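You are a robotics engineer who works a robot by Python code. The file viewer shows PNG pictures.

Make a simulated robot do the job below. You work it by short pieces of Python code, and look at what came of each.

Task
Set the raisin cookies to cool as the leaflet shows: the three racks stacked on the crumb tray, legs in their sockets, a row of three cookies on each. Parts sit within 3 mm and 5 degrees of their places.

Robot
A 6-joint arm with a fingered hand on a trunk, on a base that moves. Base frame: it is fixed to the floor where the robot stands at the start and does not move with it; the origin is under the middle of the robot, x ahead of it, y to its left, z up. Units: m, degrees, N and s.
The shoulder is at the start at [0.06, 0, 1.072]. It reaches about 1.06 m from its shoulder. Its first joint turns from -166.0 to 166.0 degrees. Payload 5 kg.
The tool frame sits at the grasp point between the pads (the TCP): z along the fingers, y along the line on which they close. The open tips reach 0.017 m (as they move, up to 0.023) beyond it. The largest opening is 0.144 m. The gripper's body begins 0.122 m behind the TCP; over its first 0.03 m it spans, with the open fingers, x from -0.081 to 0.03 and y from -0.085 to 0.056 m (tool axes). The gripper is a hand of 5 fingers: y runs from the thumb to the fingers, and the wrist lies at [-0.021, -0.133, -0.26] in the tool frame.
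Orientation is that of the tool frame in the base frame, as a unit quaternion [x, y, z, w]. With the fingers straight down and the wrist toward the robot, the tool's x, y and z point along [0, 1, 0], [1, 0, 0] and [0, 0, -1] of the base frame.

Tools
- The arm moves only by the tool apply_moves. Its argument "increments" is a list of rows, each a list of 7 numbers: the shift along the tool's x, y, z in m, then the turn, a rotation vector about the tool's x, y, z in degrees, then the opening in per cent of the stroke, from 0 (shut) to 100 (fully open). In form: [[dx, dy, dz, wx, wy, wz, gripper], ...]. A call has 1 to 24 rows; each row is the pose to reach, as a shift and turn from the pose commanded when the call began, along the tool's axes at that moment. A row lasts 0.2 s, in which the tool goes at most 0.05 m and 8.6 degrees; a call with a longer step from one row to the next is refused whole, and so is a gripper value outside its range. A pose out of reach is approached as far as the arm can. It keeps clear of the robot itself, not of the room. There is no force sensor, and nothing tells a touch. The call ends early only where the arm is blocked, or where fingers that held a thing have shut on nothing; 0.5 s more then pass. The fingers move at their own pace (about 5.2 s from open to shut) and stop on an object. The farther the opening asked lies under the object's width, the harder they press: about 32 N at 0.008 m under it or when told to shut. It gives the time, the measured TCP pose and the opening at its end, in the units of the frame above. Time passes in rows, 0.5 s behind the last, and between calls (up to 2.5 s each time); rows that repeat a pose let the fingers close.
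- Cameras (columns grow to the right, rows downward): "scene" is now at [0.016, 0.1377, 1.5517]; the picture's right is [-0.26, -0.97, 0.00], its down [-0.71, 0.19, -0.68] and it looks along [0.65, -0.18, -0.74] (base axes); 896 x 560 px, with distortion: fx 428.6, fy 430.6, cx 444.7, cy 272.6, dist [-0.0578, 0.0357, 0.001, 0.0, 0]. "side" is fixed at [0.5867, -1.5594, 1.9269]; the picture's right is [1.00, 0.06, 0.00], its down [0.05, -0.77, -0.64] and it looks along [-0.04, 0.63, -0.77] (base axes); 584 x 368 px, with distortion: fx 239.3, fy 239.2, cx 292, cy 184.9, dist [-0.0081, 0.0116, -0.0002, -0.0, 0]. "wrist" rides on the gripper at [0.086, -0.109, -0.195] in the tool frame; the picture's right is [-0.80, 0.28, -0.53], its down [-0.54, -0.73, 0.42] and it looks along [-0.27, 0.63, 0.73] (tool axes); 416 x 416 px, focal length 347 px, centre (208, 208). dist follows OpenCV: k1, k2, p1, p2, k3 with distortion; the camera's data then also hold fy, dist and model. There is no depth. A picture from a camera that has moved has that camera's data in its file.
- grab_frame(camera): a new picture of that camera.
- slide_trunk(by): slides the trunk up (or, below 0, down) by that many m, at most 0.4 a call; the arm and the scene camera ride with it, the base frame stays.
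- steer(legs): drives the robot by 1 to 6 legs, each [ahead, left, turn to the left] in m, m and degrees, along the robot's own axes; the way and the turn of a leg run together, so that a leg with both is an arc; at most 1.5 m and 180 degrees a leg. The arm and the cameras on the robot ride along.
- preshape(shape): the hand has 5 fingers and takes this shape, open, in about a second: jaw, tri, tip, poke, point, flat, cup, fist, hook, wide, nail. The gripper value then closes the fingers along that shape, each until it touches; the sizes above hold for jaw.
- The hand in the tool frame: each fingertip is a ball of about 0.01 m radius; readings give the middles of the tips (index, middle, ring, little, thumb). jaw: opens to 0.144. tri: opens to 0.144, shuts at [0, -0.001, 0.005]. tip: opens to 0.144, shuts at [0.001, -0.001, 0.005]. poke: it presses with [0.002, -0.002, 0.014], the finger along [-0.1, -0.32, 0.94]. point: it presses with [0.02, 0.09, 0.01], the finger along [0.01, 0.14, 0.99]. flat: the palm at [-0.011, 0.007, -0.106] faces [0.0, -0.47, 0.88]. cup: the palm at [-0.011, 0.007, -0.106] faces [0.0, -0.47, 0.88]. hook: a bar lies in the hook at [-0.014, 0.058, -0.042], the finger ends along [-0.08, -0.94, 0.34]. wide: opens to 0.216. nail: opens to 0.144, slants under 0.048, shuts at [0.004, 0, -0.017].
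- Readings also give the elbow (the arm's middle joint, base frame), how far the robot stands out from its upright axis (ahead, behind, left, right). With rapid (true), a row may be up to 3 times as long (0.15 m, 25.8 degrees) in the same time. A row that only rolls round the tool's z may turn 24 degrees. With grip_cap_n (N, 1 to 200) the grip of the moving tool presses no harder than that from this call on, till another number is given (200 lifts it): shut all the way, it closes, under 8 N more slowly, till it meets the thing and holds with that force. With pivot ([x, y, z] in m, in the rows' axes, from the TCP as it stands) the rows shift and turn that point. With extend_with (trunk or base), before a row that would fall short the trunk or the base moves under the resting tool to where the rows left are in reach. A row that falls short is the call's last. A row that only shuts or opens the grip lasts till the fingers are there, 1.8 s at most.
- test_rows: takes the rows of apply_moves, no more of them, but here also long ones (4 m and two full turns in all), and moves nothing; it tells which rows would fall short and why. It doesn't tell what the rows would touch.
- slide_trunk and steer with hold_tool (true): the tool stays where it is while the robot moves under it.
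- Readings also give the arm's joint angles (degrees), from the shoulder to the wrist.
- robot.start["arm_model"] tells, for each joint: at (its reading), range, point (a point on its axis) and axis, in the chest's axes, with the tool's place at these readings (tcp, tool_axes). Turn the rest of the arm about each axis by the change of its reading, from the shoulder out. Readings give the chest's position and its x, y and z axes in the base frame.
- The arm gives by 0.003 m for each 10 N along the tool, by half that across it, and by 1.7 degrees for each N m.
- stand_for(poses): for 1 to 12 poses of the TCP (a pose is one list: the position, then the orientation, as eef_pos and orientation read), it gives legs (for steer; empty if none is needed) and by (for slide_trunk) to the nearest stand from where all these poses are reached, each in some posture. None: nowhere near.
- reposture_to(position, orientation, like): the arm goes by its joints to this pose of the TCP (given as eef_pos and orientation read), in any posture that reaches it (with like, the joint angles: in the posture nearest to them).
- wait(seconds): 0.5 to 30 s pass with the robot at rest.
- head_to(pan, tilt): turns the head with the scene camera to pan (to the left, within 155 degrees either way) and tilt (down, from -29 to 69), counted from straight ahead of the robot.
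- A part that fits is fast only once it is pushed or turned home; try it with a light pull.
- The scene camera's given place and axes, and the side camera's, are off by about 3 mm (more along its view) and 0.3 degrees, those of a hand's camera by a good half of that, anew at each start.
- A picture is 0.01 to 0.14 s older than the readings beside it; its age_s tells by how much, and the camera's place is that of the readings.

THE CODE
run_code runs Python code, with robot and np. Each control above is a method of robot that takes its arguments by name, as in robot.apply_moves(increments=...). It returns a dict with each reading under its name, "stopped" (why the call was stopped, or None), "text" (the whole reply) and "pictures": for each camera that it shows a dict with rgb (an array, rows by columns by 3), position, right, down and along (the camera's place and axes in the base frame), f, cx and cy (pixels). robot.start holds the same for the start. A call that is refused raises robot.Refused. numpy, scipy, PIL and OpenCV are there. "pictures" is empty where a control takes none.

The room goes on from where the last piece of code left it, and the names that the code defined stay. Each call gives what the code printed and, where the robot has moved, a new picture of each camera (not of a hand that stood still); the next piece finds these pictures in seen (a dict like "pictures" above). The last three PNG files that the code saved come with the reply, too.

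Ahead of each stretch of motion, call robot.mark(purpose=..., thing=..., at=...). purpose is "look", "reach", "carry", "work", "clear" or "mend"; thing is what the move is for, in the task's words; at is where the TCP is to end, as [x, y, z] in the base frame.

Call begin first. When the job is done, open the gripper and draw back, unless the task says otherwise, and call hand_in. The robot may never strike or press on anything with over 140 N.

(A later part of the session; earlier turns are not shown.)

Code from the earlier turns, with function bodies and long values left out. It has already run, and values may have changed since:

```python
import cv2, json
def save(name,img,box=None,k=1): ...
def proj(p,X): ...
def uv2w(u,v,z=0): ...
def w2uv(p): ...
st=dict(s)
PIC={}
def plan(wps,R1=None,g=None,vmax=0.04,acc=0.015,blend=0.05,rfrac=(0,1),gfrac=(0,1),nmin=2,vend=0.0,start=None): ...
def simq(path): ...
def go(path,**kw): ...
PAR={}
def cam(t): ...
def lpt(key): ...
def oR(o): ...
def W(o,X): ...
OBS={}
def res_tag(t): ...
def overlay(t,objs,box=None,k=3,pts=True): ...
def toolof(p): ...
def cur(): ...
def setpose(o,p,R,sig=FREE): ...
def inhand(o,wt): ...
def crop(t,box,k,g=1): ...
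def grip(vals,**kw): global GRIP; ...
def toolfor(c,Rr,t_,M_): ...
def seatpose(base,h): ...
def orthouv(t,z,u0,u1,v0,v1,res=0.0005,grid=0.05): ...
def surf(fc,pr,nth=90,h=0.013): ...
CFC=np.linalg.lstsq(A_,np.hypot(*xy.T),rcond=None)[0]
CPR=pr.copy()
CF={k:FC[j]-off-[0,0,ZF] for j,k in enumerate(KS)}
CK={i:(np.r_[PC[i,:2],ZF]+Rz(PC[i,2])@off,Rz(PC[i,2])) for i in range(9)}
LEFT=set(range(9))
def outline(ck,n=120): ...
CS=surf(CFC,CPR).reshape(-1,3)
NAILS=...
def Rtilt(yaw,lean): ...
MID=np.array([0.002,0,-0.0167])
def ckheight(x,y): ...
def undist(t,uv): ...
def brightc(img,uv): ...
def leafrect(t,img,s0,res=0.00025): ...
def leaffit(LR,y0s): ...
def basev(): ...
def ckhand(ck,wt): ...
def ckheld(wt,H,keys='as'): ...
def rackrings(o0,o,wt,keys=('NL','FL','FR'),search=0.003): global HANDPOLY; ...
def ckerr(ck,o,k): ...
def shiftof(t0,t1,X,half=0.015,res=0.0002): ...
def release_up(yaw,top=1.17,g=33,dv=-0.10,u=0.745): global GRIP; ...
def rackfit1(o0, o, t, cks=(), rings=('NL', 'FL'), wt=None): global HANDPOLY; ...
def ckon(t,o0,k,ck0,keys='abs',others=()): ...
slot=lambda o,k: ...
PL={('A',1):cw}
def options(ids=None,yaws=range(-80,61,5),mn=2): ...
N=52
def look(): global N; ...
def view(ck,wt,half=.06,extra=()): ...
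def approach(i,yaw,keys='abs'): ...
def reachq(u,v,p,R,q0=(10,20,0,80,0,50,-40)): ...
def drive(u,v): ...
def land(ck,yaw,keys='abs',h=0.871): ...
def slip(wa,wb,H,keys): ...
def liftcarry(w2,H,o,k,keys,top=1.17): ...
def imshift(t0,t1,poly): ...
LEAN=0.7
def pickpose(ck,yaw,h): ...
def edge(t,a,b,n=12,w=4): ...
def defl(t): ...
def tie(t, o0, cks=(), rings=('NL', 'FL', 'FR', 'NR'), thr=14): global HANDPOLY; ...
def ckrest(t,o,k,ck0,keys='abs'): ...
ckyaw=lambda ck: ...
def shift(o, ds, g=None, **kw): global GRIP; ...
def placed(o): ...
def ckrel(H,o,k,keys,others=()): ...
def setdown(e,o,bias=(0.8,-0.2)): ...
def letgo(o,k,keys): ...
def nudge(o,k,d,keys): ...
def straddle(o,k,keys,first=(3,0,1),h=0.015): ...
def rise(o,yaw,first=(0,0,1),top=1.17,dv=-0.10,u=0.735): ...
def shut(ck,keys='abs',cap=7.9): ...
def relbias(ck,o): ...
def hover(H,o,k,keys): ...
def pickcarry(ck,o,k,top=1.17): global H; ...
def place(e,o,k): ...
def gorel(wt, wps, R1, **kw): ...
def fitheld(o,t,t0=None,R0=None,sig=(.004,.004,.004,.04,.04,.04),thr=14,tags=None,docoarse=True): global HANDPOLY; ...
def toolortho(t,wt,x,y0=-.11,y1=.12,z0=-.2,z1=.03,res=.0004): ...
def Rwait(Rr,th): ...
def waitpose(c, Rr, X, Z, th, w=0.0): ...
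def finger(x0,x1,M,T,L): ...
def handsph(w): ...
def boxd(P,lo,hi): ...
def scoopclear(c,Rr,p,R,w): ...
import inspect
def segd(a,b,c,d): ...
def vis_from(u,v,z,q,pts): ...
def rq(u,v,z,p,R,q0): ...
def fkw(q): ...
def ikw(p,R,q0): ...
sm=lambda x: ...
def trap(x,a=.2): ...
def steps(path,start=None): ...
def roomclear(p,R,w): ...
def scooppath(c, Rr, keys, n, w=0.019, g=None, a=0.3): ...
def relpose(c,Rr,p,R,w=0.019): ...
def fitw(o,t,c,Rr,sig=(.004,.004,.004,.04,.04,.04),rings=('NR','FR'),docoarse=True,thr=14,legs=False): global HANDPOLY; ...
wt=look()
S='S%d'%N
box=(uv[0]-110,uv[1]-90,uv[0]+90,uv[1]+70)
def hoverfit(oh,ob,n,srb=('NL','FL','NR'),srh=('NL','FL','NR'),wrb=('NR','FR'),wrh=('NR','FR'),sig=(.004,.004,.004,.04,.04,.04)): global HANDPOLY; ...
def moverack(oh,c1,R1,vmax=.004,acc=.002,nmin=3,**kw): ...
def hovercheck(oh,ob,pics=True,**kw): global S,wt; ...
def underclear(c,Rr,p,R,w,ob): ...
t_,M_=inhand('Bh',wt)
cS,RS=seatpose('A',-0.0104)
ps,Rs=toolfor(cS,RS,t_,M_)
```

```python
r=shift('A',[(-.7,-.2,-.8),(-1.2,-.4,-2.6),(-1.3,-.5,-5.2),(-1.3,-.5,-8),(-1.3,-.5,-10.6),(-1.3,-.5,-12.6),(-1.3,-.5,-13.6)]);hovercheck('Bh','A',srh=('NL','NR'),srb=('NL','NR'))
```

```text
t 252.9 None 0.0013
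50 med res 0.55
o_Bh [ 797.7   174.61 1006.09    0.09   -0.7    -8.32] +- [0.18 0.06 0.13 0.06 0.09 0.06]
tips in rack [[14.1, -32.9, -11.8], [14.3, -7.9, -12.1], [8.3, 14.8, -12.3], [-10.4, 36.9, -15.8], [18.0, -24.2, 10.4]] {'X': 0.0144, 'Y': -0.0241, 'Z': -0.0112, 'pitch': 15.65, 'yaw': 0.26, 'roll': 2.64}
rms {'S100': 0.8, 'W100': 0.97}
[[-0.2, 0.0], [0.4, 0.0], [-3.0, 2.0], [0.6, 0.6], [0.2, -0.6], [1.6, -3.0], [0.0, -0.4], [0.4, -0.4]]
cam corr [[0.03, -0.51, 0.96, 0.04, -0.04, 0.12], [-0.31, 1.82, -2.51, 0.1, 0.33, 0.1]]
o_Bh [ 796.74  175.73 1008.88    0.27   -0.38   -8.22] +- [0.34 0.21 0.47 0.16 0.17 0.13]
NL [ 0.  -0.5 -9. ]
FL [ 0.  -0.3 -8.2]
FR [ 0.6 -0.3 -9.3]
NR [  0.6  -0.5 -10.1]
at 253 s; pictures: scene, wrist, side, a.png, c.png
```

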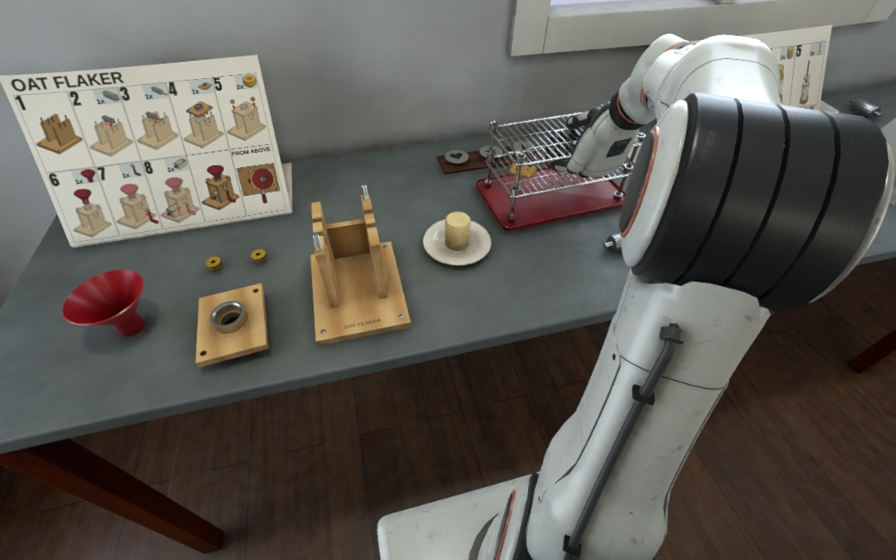

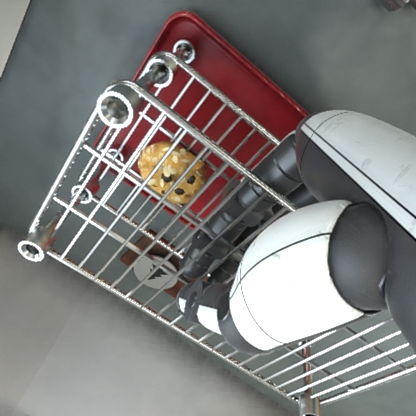

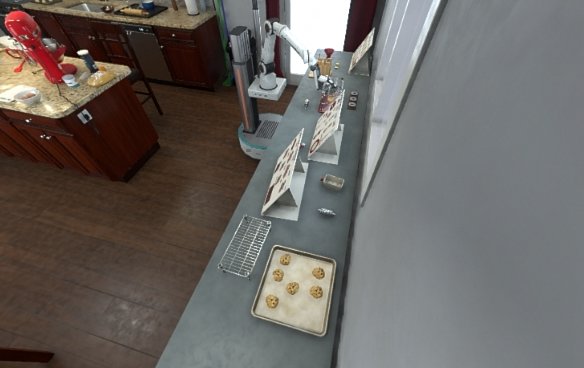

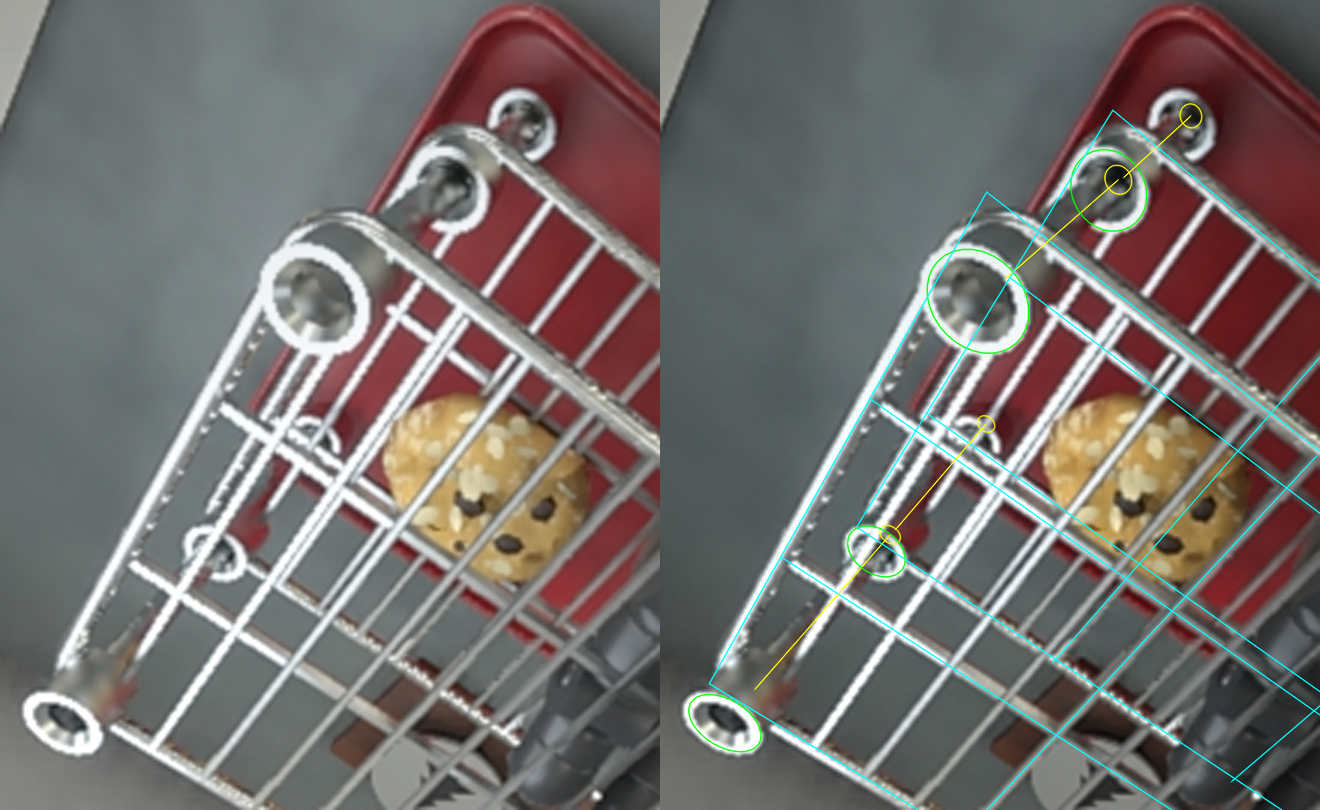

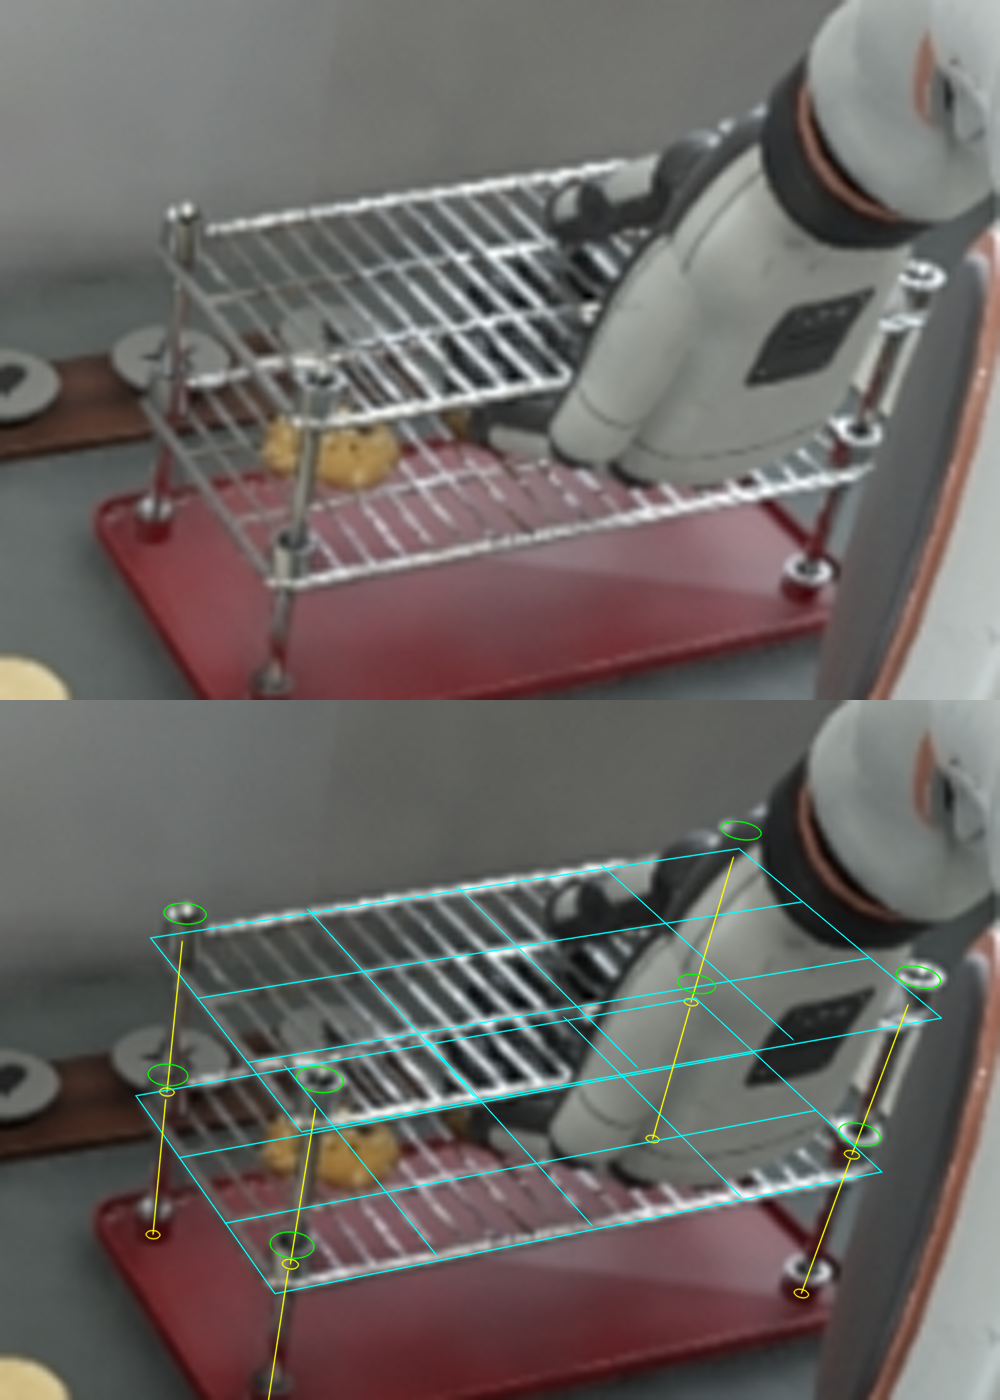

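```python
r=shift('A',[(0,0,-1),(0,0,-1.7)])
robot.mark(purpose='clear',thing='second rack',at=waitpose(cS,RS,-.1,-.017,20,.018)[0].tolist())
r=grip([8.5]);hovercheck('Bh','A',srh=('NL',),srb=('NR',))
for t0 in('S98',):
    print([shiftof(t0,S,W('A',lpt(('foot',k)))+[0,0,.005],.02) for k in('NL','NR')],shiftof(t0,S,uv2w(.652,.575,.89),.04))
```

```text
t 253.6 None 0.0013
t 254.9 None w 0.0172 [[0.009, 0.0188, 0.0071], [-0.0159, 0.0193, 0.0059], [-0.0386, 0.02, -0.0002], [-0.0614, 0.0233, -0.0171], [-0.0004, -0.0208, 0.0035]]
57 med res 0.62
o_Bh [ 796.69  174.08 1004.59    0.01   -0.47   -8.22] +- [0.18 0.05 0.13 0.06 0.09 0.06]
tips in rack [[13.5, -33.8, -21.3], [12.1, -9.0, -22.6], [5.9, 13.7, -22.8], [-11.3, 36.5, -22.6], [20.4, -22.6, 17.4]] {'X': 0.0147, 'Y': -0.0244, 'Z': -0.0129, 'pitch': 15.19, 'yaw': 0.24, 'roll': 2.66}
rms {'S101': 0.69, 'W101': 1.12}
[[0.0, -0.2], [0.0, 0.2], [0.2, 1.2], [-0.4, -1.6], [0.0, -0.4], [0.6, -0.6]]
cam corr [[-1.23, 0.74, -0.98, -0.04, 0.04, -0.05], [0.6, 2.09, -1.9, -0.15, 0.1, -0.1]]
o_Bh [ 796.67  175.99 1007.58    0.11   -0.56   -8.03] +- [0.36 0.22 0.49 0.17 0.19 0.14]
NL [ -0.3  -0.7 -10.8]
FL [-0.3  0.  -9.6]
FR [  1.1   0.  -10.1]
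NR [  1.1  -0.7 -11.3]
[(array([0.11, 0.56], dtype=float32), 0.79), (array([0.49, 0.12], dtype=float32), 0.97)] (array([0.27, 1.12], dtype=float32), 1.0)
at 255 s; pictures: scene, wrist, side, a.png, c.png
```

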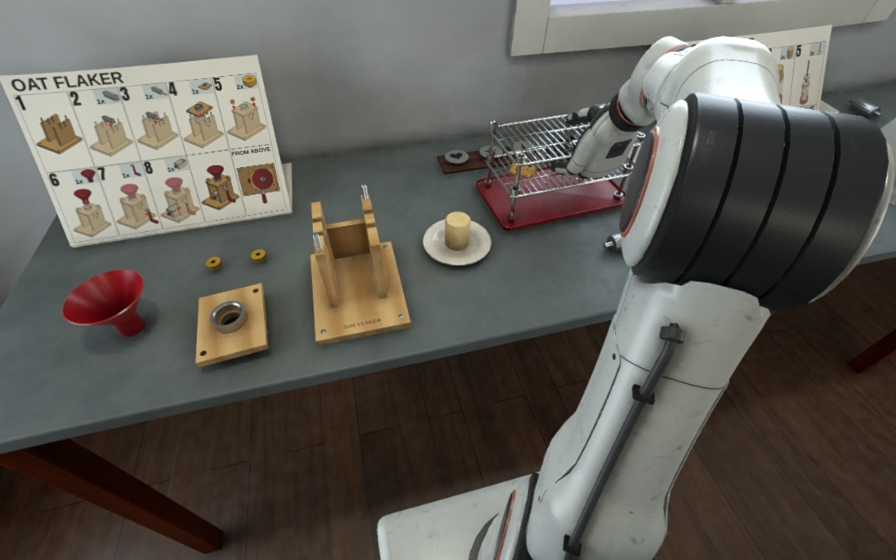

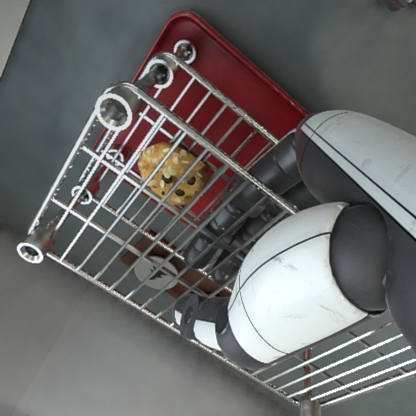

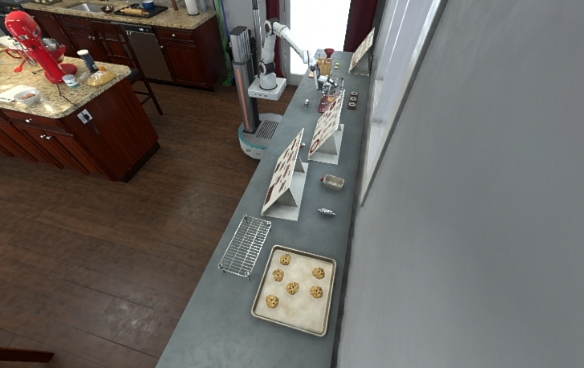

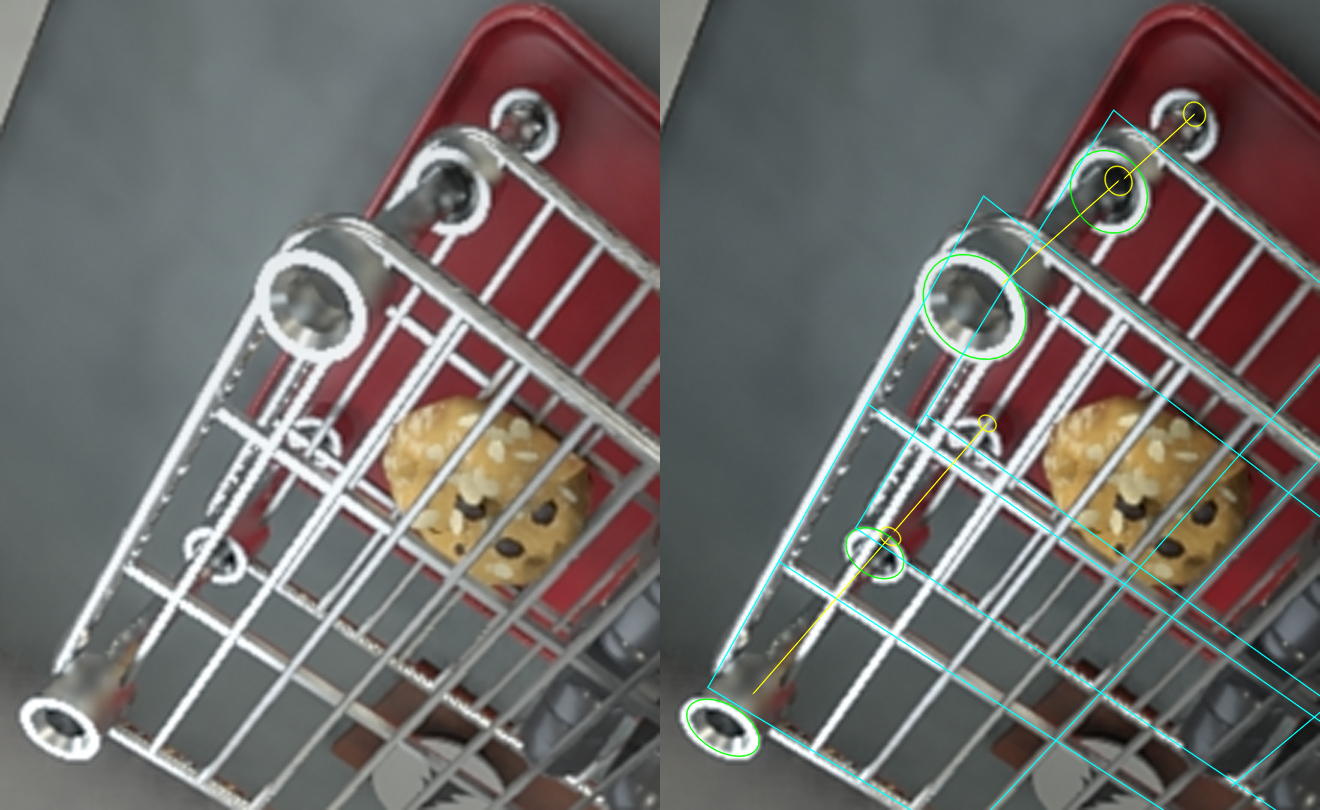

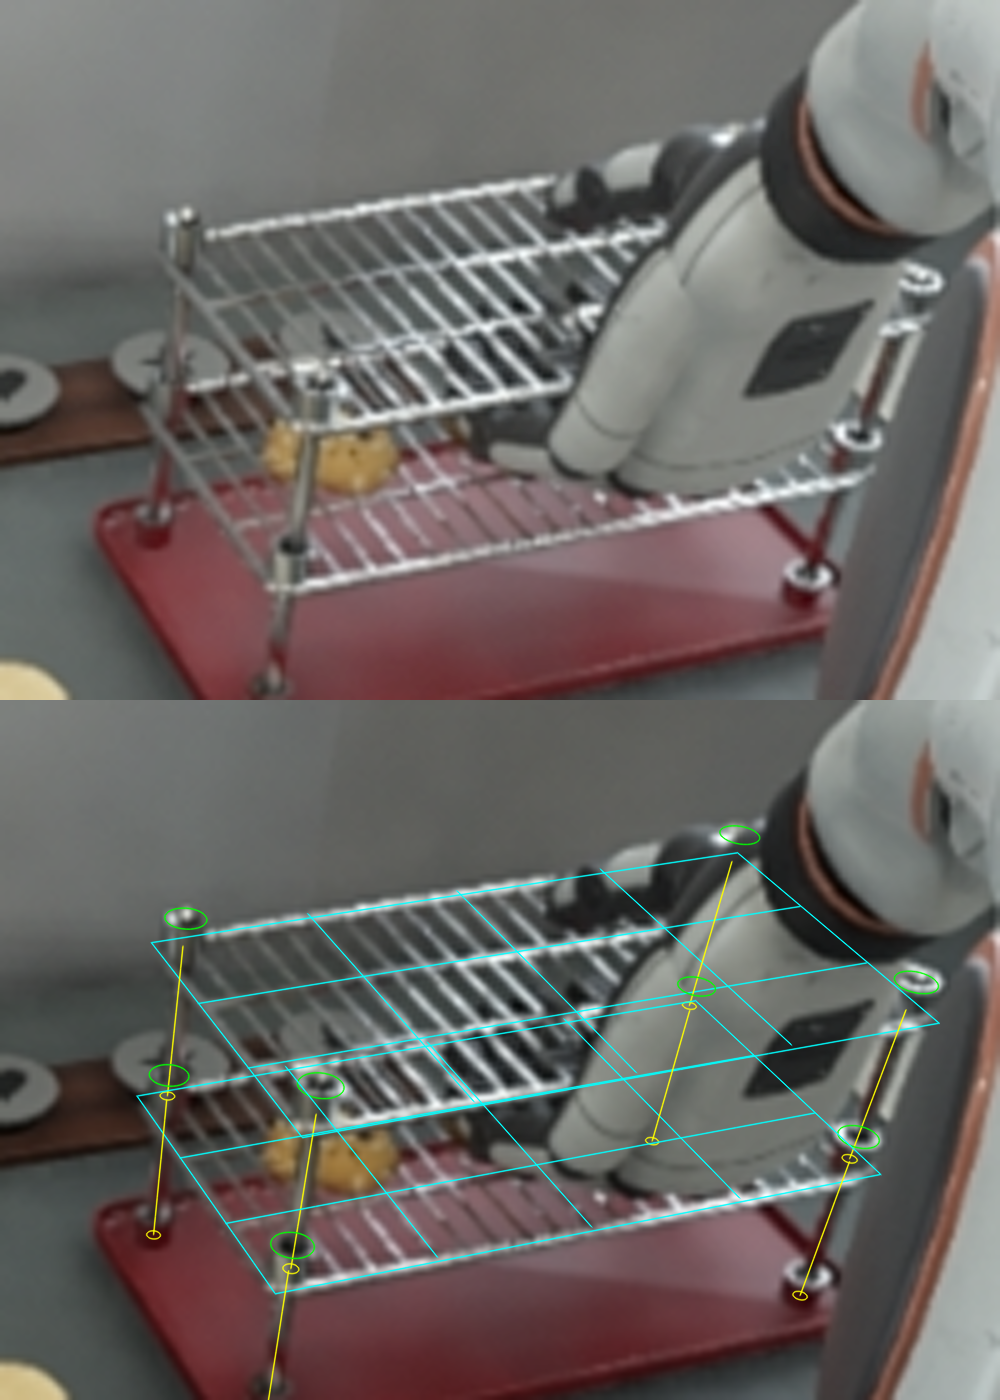

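```python
setpose('B',*seatpose('A',-0.0104))
```

```text
at 255 s; pictures: none, as the robot has not moved
```

```python
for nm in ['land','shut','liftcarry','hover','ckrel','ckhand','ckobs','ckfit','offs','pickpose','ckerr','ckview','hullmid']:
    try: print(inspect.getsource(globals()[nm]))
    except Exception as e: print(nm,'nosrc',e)
options()
print({i:(np.round(w2uv(CK[i][0]),3).tolist(),round(ckyaw(CK[i]))) for i in LEFT})
print([(t,round(w2uv(PIC[t]['position'])[1],2)) for t in PIC if t[0]=='S' and w2uv(PIC[t]['position'])[1]<-.5])
```

```text
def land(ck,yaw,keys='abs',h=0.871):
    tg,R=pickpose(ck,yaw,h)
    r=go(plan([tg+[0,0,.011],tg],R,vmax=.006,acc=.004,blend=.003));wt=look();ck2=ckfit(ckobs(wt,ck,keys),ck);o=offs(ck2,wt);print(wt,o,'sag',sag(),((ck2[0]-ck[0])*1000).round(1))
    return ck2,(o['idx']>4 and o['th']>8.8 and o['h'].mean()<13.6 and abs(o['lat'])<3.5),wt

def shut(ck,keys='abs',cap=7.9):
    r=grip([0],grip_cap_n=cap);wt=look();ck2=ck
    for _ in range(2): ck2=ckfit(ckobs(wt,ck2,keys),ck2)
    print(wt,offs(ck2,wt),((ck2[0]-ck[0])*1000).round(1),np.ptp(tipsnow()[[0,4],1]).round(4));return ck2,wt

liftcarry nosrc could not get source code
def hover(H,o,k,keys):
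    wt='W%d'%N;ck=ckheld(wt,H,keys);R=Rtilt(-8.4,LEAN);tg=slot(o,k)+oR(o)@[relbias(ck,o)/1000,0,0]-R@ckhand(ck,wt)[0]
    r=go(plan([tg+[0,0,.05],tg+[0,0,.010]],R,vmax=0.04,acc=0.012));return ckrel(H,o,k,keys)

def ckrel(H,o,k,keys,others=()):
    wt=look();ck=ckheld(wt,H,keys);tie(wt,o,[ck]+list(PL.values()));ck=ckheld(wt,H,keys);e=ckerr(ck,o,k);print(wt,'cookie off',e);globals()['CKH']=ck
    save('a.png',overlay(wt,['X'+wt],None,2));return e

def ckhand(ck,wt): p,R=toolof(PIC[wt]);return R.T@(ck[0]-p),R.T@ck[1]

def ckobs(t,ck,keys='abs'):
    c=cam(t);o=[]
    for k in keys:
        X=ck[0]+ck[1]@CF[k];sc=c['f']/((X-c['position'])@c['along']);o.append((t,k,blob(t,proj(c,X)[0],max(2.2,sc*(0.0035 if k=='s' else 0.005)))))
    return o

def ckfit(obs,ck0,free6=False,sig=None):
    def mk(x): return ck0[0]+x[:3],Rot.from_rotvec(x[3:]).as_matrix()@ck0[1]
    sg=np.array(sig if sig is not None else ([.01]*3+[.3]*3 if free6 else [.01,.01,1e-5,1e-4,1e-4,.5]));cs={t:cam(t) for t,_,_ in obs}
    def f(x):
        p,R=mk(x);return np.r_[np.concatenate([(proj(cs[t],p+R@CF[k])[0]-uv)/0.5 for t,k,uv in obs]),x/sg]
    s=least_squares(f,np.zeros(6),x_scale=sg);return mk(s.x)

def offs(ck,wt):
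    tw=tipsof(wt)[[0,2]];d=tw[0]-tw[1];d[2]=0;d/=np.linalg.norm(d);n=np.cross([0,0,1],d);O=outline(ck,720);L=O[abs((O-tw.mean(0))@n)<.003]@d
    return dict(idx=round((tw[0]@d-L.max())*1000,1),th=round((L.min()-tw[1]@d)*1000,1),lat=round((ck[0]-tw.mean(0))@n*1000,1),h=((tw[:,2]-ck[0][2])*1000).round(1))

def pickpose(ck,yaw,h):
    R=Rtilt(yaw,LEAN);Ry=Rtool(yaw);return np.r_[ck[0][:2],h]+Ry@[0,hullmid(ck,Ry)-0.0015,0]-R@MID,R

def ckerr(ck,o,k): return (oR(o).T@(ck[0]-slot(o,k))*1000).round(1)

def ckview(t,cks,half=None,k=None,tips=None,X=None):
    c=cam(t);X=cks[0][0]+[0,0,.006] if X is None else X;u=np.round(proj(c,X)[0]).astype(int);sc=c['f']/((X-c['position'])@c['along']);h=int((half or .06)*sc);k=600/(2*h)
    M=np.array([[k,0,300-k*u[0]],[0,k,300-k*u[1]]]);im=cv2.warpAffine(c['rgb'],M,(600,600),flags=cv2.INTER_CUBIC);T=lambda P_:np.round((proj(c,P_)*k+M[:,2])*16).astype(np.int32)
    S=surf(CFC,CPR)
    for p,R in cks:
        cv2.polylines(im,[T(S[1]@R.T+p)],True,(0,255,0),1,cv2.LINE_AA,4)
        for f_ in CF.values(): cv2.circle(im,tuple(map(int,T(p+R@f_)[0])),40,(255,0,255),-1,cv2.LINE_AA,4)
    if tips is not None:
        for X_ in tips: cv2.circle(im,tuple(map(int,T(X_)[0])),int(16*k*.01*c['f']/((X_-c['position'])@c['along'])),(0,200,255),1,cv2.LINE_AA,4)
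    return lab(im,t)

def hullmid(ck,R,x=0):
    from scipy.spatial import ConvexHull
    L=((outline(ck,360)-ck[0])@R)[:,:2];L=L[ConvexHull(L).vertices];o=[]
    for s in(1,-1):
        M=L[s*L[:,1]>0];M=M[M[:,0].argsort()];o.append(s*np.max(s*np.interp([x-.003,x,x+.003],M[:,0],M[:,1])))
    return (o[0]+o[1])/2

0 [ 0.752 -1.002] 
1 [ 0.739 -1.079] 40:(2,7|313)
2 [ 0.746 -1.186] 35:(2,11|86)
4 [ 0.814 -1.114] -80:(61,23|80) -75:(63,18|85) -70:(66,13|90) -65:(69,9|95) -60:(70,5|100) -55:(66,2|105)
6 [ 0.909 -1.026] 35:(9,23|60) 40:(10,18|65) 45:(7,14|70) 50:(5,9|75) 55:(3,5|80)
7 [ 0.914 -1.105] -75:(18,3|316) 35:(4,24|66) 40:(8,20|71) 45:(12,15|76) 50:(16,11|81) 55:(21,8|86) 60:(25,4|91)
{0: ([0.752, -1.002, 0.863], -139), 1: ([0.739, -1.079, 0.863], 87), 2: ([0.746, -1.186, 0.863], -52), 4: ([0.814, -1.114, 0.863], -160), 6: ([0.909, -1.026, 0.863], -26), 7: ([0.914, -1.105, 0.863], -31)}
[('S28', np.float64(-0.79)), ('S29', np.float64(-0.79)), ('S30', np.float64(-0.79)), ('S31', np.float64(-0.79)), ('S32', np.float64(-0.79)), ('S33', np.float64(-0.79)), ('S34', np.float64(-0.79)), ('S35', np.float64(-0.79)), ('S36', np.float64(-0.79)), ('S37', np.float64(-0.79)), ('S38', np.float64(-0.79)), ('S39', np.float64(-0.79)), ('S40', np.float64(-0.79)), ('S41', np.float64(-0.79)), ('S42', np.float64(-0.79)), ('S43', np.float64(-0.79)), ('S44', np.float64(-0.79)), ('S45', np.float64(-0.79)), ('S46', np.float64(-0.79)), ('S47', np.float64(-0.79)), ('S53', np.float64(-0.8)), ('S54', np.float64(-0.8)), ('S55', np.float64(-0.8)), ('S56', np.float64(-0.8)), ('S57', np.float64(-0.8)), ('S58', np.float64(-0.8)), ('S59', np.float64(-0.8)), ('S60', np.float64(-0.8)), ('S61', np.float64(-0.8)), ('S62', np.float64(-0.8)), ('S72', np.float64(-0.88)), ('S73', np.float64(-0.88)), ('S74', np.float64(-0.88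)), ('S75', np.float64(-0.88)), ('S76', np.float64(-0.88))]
at 255 s; pictures: none, as the robot has not moved
```

```python
import dis
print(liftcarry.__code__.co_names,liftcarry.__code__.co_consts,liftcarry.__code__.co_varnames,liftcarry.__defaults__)
c0=(np.zeros(3),np.eye(3));O=outline(c0,720)
im=np.full((700,700,3),255,np.uint8);T_=lambda P:np.round(350+np.atleast_2d(P)[:,:2]*[1,-1]*10000).astype(np.int32)
for ring in surf(CFC,CPR): cv2.polylines(im,[T_(ring)],True,(200,200,200),1)
cv2.polylines(im,[T_(O)],True,(0,0,0),2)
for k,f in CF.items(): cv2.putText(im,k,tuple(map(int,T_(f)[0])),0,.7,(200,0,0),2)
for a in range(0,360,15):
    d=np.array([np.cos(np.radians(a)),np.sin(np.radians(a)),0]);cv2.putText(im,str(a),tuple(map(int,T_(d*.031)[0]-[12,-4])),0,.45,(0,0,200),1)
save('a.png',im)
print([(a,round(np.ptp(O@[np.cos(np.radians(a)),np.sin(np.radians(a)),0])*1000,1)) for a in range(0,180,10)]);print(CPR)
im=orthouv('S72',0.868,0.42,1.04,-1.32,-0.78,res=0.0007);im2=orthouv('S53',0.868,0.42,1.04,-1.32,-0.78,res=0.0007);save('b.png',np.hstack([im,im2]))
```

```text
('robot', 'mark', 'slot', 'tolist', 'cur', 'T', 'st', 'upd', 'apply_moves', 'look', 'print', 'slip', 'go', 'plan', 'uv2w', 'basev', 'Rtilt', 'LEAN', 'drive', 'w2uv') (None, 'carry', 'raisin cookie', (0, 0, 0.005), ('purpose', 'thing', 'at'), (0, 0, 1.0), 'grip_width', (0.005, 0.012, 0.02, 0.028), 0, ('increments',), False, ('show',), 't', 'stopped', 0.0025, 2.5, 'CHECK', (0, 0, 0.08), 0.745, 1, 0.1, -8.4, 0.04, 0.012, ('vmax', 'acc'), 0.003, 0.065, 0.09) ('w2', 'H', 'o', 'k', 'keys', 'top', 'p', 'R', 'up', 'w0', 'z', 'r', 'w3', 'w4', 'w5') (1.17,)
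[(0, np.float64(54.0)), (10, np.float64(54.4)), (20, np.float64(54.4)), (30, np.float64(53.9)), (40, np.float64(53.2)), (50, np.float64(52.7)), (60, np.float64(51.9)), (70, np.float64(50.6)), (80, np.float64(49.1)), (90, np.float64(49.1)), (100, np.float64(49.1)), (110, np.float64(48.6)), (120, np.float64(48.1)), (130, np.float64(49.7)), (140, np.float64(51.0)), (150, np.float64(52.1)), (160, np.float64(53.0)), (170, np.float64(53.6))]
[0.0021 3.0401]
at 255 s; pictures: a.png, b.png
```

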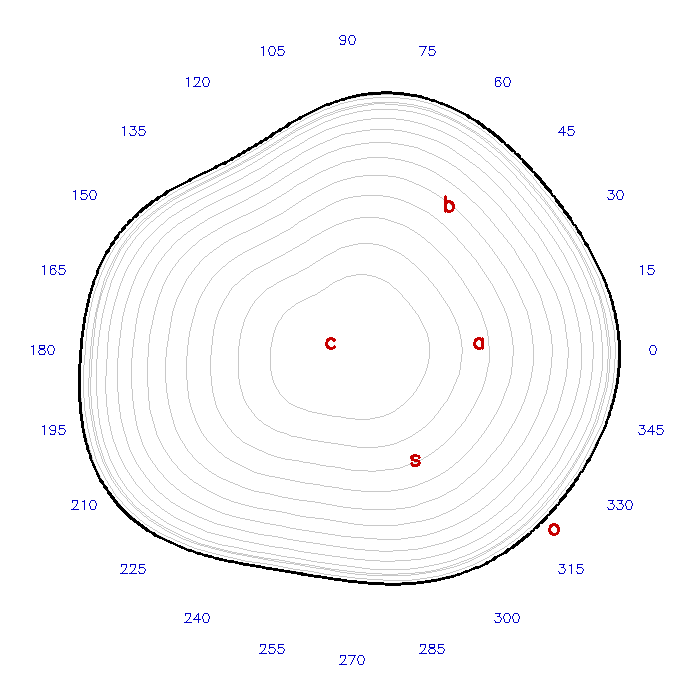

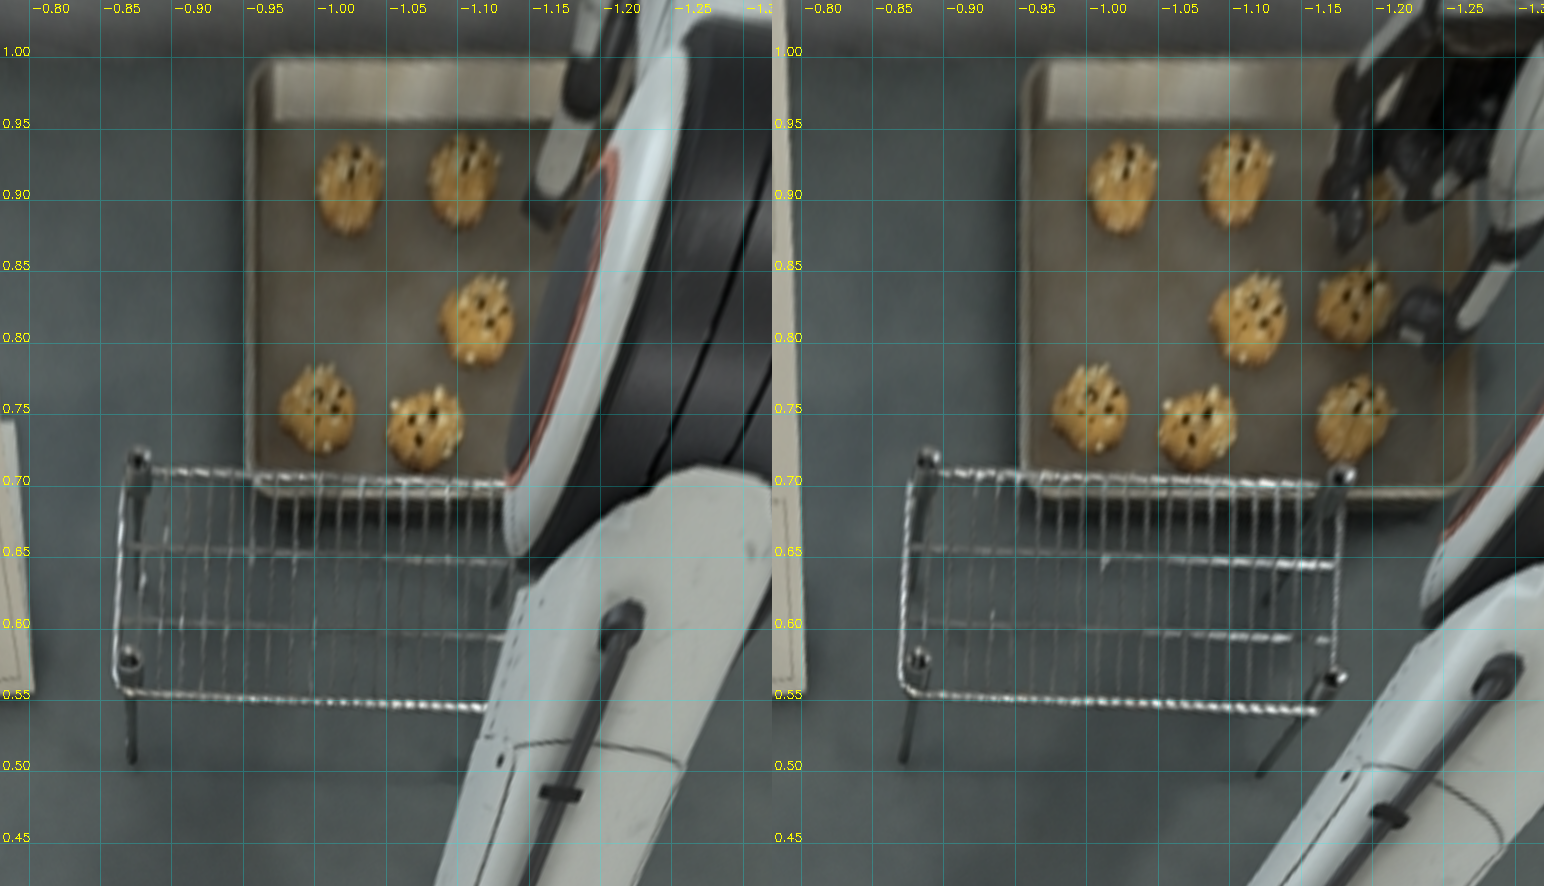

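```python
for t in('W31','W45','W55','W60','W73','W74'):
    p,R=toolof(PIC[t]);print(t,w2uv(p).round(3),round(np.degrees(np.arctan2(R[1,1],R[0,1])),1),PIC[t]['st']['joint angles'],PIC[t]['st']['fingertips'])
print(NAILS.round(3)[::4],MID)
for i,y in[(7,45),(7,50),(7,55),(6,45),(6,50),(4,-60),(4,-65),(2,35),(1,40)]:
    p,R=pickpose(CK[i],y,0.8697);print(i,y,roomclear(p,R,0.03),reachq(.065,-1.0,p,R),reachq(.065,-1.15,p,R))
```

```text
W31 [ 0.754 -1.004  0.883] -20.0 [8.8, 12.7, 0.0, 103.5, -8.1, 31.0, -8.0] [[0.0114, 0.0267, 0.0049], [-0.0129, 0.0259, 0.005], [-0.0348, -0.0106, -0.0831], [-0.0515, -0.0097, -0.0915], [0.0003, -0.031, 0.0042]]
W45 [ 0.832 -1.02   0.891] 20.0 [17.4, 31.9, 0.0, 75.6, 22.3, 59.2, -83.7] [[0.0024, 0.0303, -0.0158], [-0.0123, -0.0039, -0.0809], [-0.0363, -0.0078, -0.0906], [-0.0519, -0.008, -0.0979], [0.0029, -0.0312, -0.0187]]
W55 [ 0.829 -1.188  0.858] 25.3 [30.6, 46.4, 0.0, 56.5, 18.3, 77.3, -102.8] [[0.0021, 0.0302, -0.0153], [-0.012, -0.005, -0.074], [-0.0356, -0.0103, -0.0848], [-0.051, -0.0101, -0.0931], [0.0021, -0.0305, -0.0182]]
W60 [ 0.832 -1.185  0.858] 26.8 [29.9, 48.6, 0.0, 52.4, 15.3, 80.3, -102.6] [[0.0022, 0.0315, -0.017], [-0.0119, -0.0027, -0.0818], [-0.0367, -0.008, -0.0927], [-0.0521, -0.0076, -0.0995], [0.0032, -0.0294, -0.0176]]
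W73 [ 0.904 -1.19   0.857] -55.4 [7.6, 42.6, 0.0, 62.5, -43.8, 54.2, 36.7] [[0.0022, 0.0328, -0.0168], [-0.0118, -0.0053, -0.067], [-0.0357, -0.0102, -0.0788], [-0.0516, -0.0119, -0.0879], [0.0019, -0.0351, -0.0179]]
W74 [ 0.906 -1.19   0.857] -55.2 [7.6, 42.6, 0.0, 62.6, -43.9, 53.9, 37.0] [[0.003, 0.0307, -0.0173], [-0.0119, -0.0054, -0.0767], [-0.0347, -0.0091, -0.0882], [-0.0517, -0.0102, -0.0953], [0.0032, -0.0302, -0.0194]]
[[ 0.    -0.035  0.012  0.01 ]
 [ 0.    -0.061  0.02   0.012]
 [ 0.     0.044  0.015  0.01 ]
 [ 0.     0.064  0.032  0.012]] [ 0.002   0.     -0.0167]
7 45 {'wall': 11, 'oat': 1921, 'stand': 1787, 'low': -22} (array([  17.,   72.,    0.,   12.,    6.,   99., -104.]), np.float64(0.0534)) (array([  6.,  60.,   0.,  33.,  11.,  84., -94.]), np.float64(0.0))
7 50 {'wall': 11, 'oat': 1920, 'stand': 1785, 'low': -22} (array([  18.,   72.,    0.,   12.,    6.,  101., -109.]), np.float64(0.0918)) (array([  6.,  67.,   0.,  21.,   7.,  94., -99.]), np.float64(0.0))
7 55 {'wall': 11, 'oat': 1919, 'stand': 1783, 'low': -22} (array([  18.,   72.,    0.,   12.,    6.,  102., -114.]), np.float64(0.1305)) (array([   7.,   72.,    0.,   12.,    5.,  100., -104.]), np.float64(0.0302))
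6 45 {'wall': 17, 'oat': 1843, 'stand': 1708, 'low': -22} (array([  12.,   63.,    0.,   28.,    9.,   91., -100.]), np.float64(0.0)) (array([  0.,  56.,   0.,  40.,  12.,  77., -88.]), np.float64(0.0))
6 50 {'wall': 16, 'oat': 1841, 'stand': 1706, 'low': -22} (array([  12.,   72.,    0.,   12.,    4.,  102., -105.]), np.float64(0.0118)) (array([  0.,  61.,   0.,  32.,  10.,  84., -93.]), np.float64(0.0))
4 -60 {'wall': 150, 'oat': 1830, 'stand': 1681, 'low': -22} (array([  2.,  26.,   0.,  89., -53.,  51.,  57.]), np.float64(0.0)) (array([-12.,  28.,   0.,  86., -59.,  62.,  66.]), np.float64(0.0))
4 -65 {'wall': 152, 'oat': 1830, 'stand': 1682, 'low': -22} (array([  2.,  28.,   0.,  87., -55.,  56.,  60.]), np.float64(0.0)) (array([-13.,  30.,   0.,  83., -60.,  67.,  68.]), np.float64(0.0))
2 35 {'wall': 182, 'oat': 2008, 'stand': 1856, 'low': -22} (array([  29.,   33.,    0.,   79.,   20.,   76., -114.]), np.float64(0.0)) (array([  15.,   24.,    0.,   93.,   26.,   61., -102.]), np.float64(0.0))
1 40 {'wall': 187, 'oat': 1899, 'stand': 1746, 'low': -22} (array([  20.,   27.,    0.,   88.,   23.,   70., -111.]), np.float64(0.0)) (array([  5.,  22.,   0.,  96.,  28.,  57., -97.]), np.float64(0.0))
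at 255 s; pictures: none, as the robot has not moved
```

```python
def outpath(o,end,Rend,qseed,n1=8,n2=16):
    p0,R0=cur();Rr=oR(o);q0=np.array(st['joint angles']);p1=p0+Rr@[-.122,0,.0015]
    qa,_=ikw(p1,R0,q0);qb,e=ikw(end,Rend,qseed);print('q end',qb.round(0),round(e,4))
    pts=plan([p0+Rr@[-.148,0,.002],p0+Rr@[-.148,0,.11],end],R0,vmax=.03,acc=.004,blend=.03,nmin=24);out=[];k0=None
    pts=pts if len(pts)==24 else plan([p0+Rr@[-.148,0,.002],p0+Rr@[-.148,0,.11],end],R0,vmax=.035,acc=.006,blend=.03,nmin=24)
    for k,(p,_,g) in enumerate(pts):
        if k0 is None and (Rr.T@(p-p0))[0]<-.125: k0=k
        f=0 if k0 is None else float(trap((k-k0)/(len(pts)-1-k0),.2))
        out.append((p,R0 if f==0 else fkw(qa+(qb-qa)*f)[1],g))
    return out
I,YAW,KEYS=4,-78,'abs'
end=uv2w(.70,.385,1.17);path=outpath('B',end,Rtilt(YAW,LEAN),(18,20,0,60,-55,80,45));print(len(path),steps(path));Q_=simq(path)
cS,RS=PAR['o_B'][:3],oR('B');dz=np.array([0,0,.003])
for (p,R,g),q in zip(path,Q_): print(w2uv(p).round(3),underclear(cS,RS,p+dz,R,.018,'A'),q)
print(reachq(.065,-.88,*pickpose(CK[4],-78,.8697)))
```

```text
q end [ 13.  16.   0.  58. -60.  99.  21.] 0.0
24 (np.float64(0.0274), np.float64(12.3))
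[0.756 0.307 1.003] {'fingers': 3, 'thumb': 5, 'cookie': 10, 'lower': 9} [ 35.  12.   0.  97.  18.  50. 109.   0.]
[0.75  0.307 1.003] {'fingers': 6, 'thumb': 5, 'cookie': 12, 'lower': 9} [ 36.  11.   0.  98.  19.  50. 109.   0.]
[0.741 0.307 1.003] {'fingers': 10, 'thumb': 5, 'cookie': 16, 'lower': 9} [ 36.  10.   0.  99.  19.  50. 107.   0.]
[0.728 0.306 1.003] {'fingers': 10, 'thumb': 6, 'cookie': 22, 'lower': 9} [ 37.   8.   0. 101.  20.  51. 106.   0.]
[0.712 0.305 1.004] {'fingers': 9, 'thumb': 6, 'cookie': 31, 'lower': 13} [ 38.   6.   0. 103.  20.  51. 104.   0.]
[0.693 0.304 1.004] {'fingers': 9, 'thumb': 6, 'cookie': 43, 'lower': 21} [ 40.   4.   0. 106.  21.  52. 102.   0.]
[0.671 0.303 1.004] {'fingers': 8, 'thumb': 6, 'cookie': 59, 'lower': 31} [ 42.   2.   0. 109.  22.  53.  99.   0.]
[0.645 0.301 1.004] {'fingers': 25, 'thumb': 18, 'cookie': 81, 'lower': 47} [ 44.  -1.   0. 112.  23.  54.  96.   0.]
[0.619 0.3   1.012] {'fingers': 47, 'thumb': 44, 'cookie': 107, 'lower': 68} [ 47.  -4.   0. 114.  22.  57.  93.   0.]
[0.611 0.299 1.037] {'fingers': 56, 'thumb': 65, 'cookie': 127, 'lower': 93} [ 48.  -6.   0. 111.  19.  62.  92.   0.]
[0.611 0.299 1.065] {'fingers': 67, 'thumb': 85, 'cookie': 145, 'lower': 116} [ 48.  -5.   0. 106.  14.  68.  88.   0.]
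[0.611 0.299 1.09 ] {'fingers': 83, 'thumb': 106, 'cookie': 164, 'lower': 139} [48. -3.  0. 99.  7. 75. 79.  0.]
[0.617 0.306 1.112] {'fingers': 97, 'thumb': 121, 'cookie': 177, 'lower': 156} [47. -1.  0. 92.  0. 81. 71.  0.]
[0.63  0.318 1.125] {'fingers': 102, 'thumb': 128, 'cookie': 180, 'lower': 165} [43.  2.  0. 86. -6. 85. 64.  0.]
[0.643 0.33  1.134] {'fingers': 105, 'thumb': 131, 'cookie': 181, 'lower': 170} [ 40.   4.   0.  81. -13.  88.  57.   0.]
[0.654 0.341 1.141] {'fingers': 109, 'thumb': 135, 'cookie': 184, 'lower': 176} [ 36.   7.   0.  75. -19.  91.  51.   0.]
[0.665 0.351 1.148] {'fingers': 115, 'thumb': 138, 'cookie': 187, 'lower': 183} [ 32.   9.   0.  70. -26.  93.  45.   0.]
[0.674 0.36  1.153] {'fingers': 121, 'thumb': 142, 'cookie': 191, 'lower': 190} [ 28.  11.   0.  66. -33.  96.  39.   0.]
[0.681 0.367 1.158] {'fingers': 128, 'thumb': 144, 'cookie': 196, 'lower': 198} [ 25.  13.   0.  63. -39.  97.  34.   0.]
[0.688 0.373 1.162] {'fingers': 135, 'thumb': 146, 'cookie': 201, 'lower': 204} [ 21.  14.   0.  60. -46.  98.  29.   0.]
[0.693 0.378 1.165] {'fingers': 141, 'thumb': 147, 'cookie': 205, 'lower': 210} [ 18.  15.   0.  59. -51.  99.  26.   0.]
[0.697 0.382 1.168] {'fingers': 145, 'thumb': 148, 'cookie': 208, 'lower': 215} [ 15.  16.   0.  59. -56.  99.  23.   0.]
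[0.699 0.384 1.169] {'fingers': 148, 'thumb': 149, 'cookie': 210, 'lower': 218} [ 13.  16.   0.  59. -59.  98.  22.   0.]
[0.7   0.385 1.17 ] {'fingers': 150, 'thumb': 150, 'cookie': 211, 'lower': 219} [ 13.  16.   0.  58. -60.  99.  21.   0.]
(array([ 11.,  33.,   0.,  78., -56.,  61.,  59.]), np.float64(0.0))
at 255 s; pictures: none, as the robot has not moved
```

```python
p0,R0=cur();p1=p0+RS@[-.128,0,.003]
robot.mark(purpose='clear',thing='second rack',at=p1.tolist())
r=go(plan([p1],vmax=.02,acc=.005));wt=look();S='S%d'%N
save('a.png',crop(wt,(0,0,416,416),2.5,.8));save('b.png',np.vstack([crop(t,(450,90,660,240),5,.8) for t in('S98',S)]))
```

```text
t 258.1 rows 12 pos [0.6796, 0.169, 1.0058] err mm [1.1 1.3 0.2] rot err [ 0.06 -0.14 -0.05] w 0.0171 q [45.8, -2.5, 0.0, 113.0, 22.9, 55.3, 94.4] chest [0.1816, 0.5961, 0.9518]
at 258 s; pictures: scene, wrist, side, a.png, b.png
```

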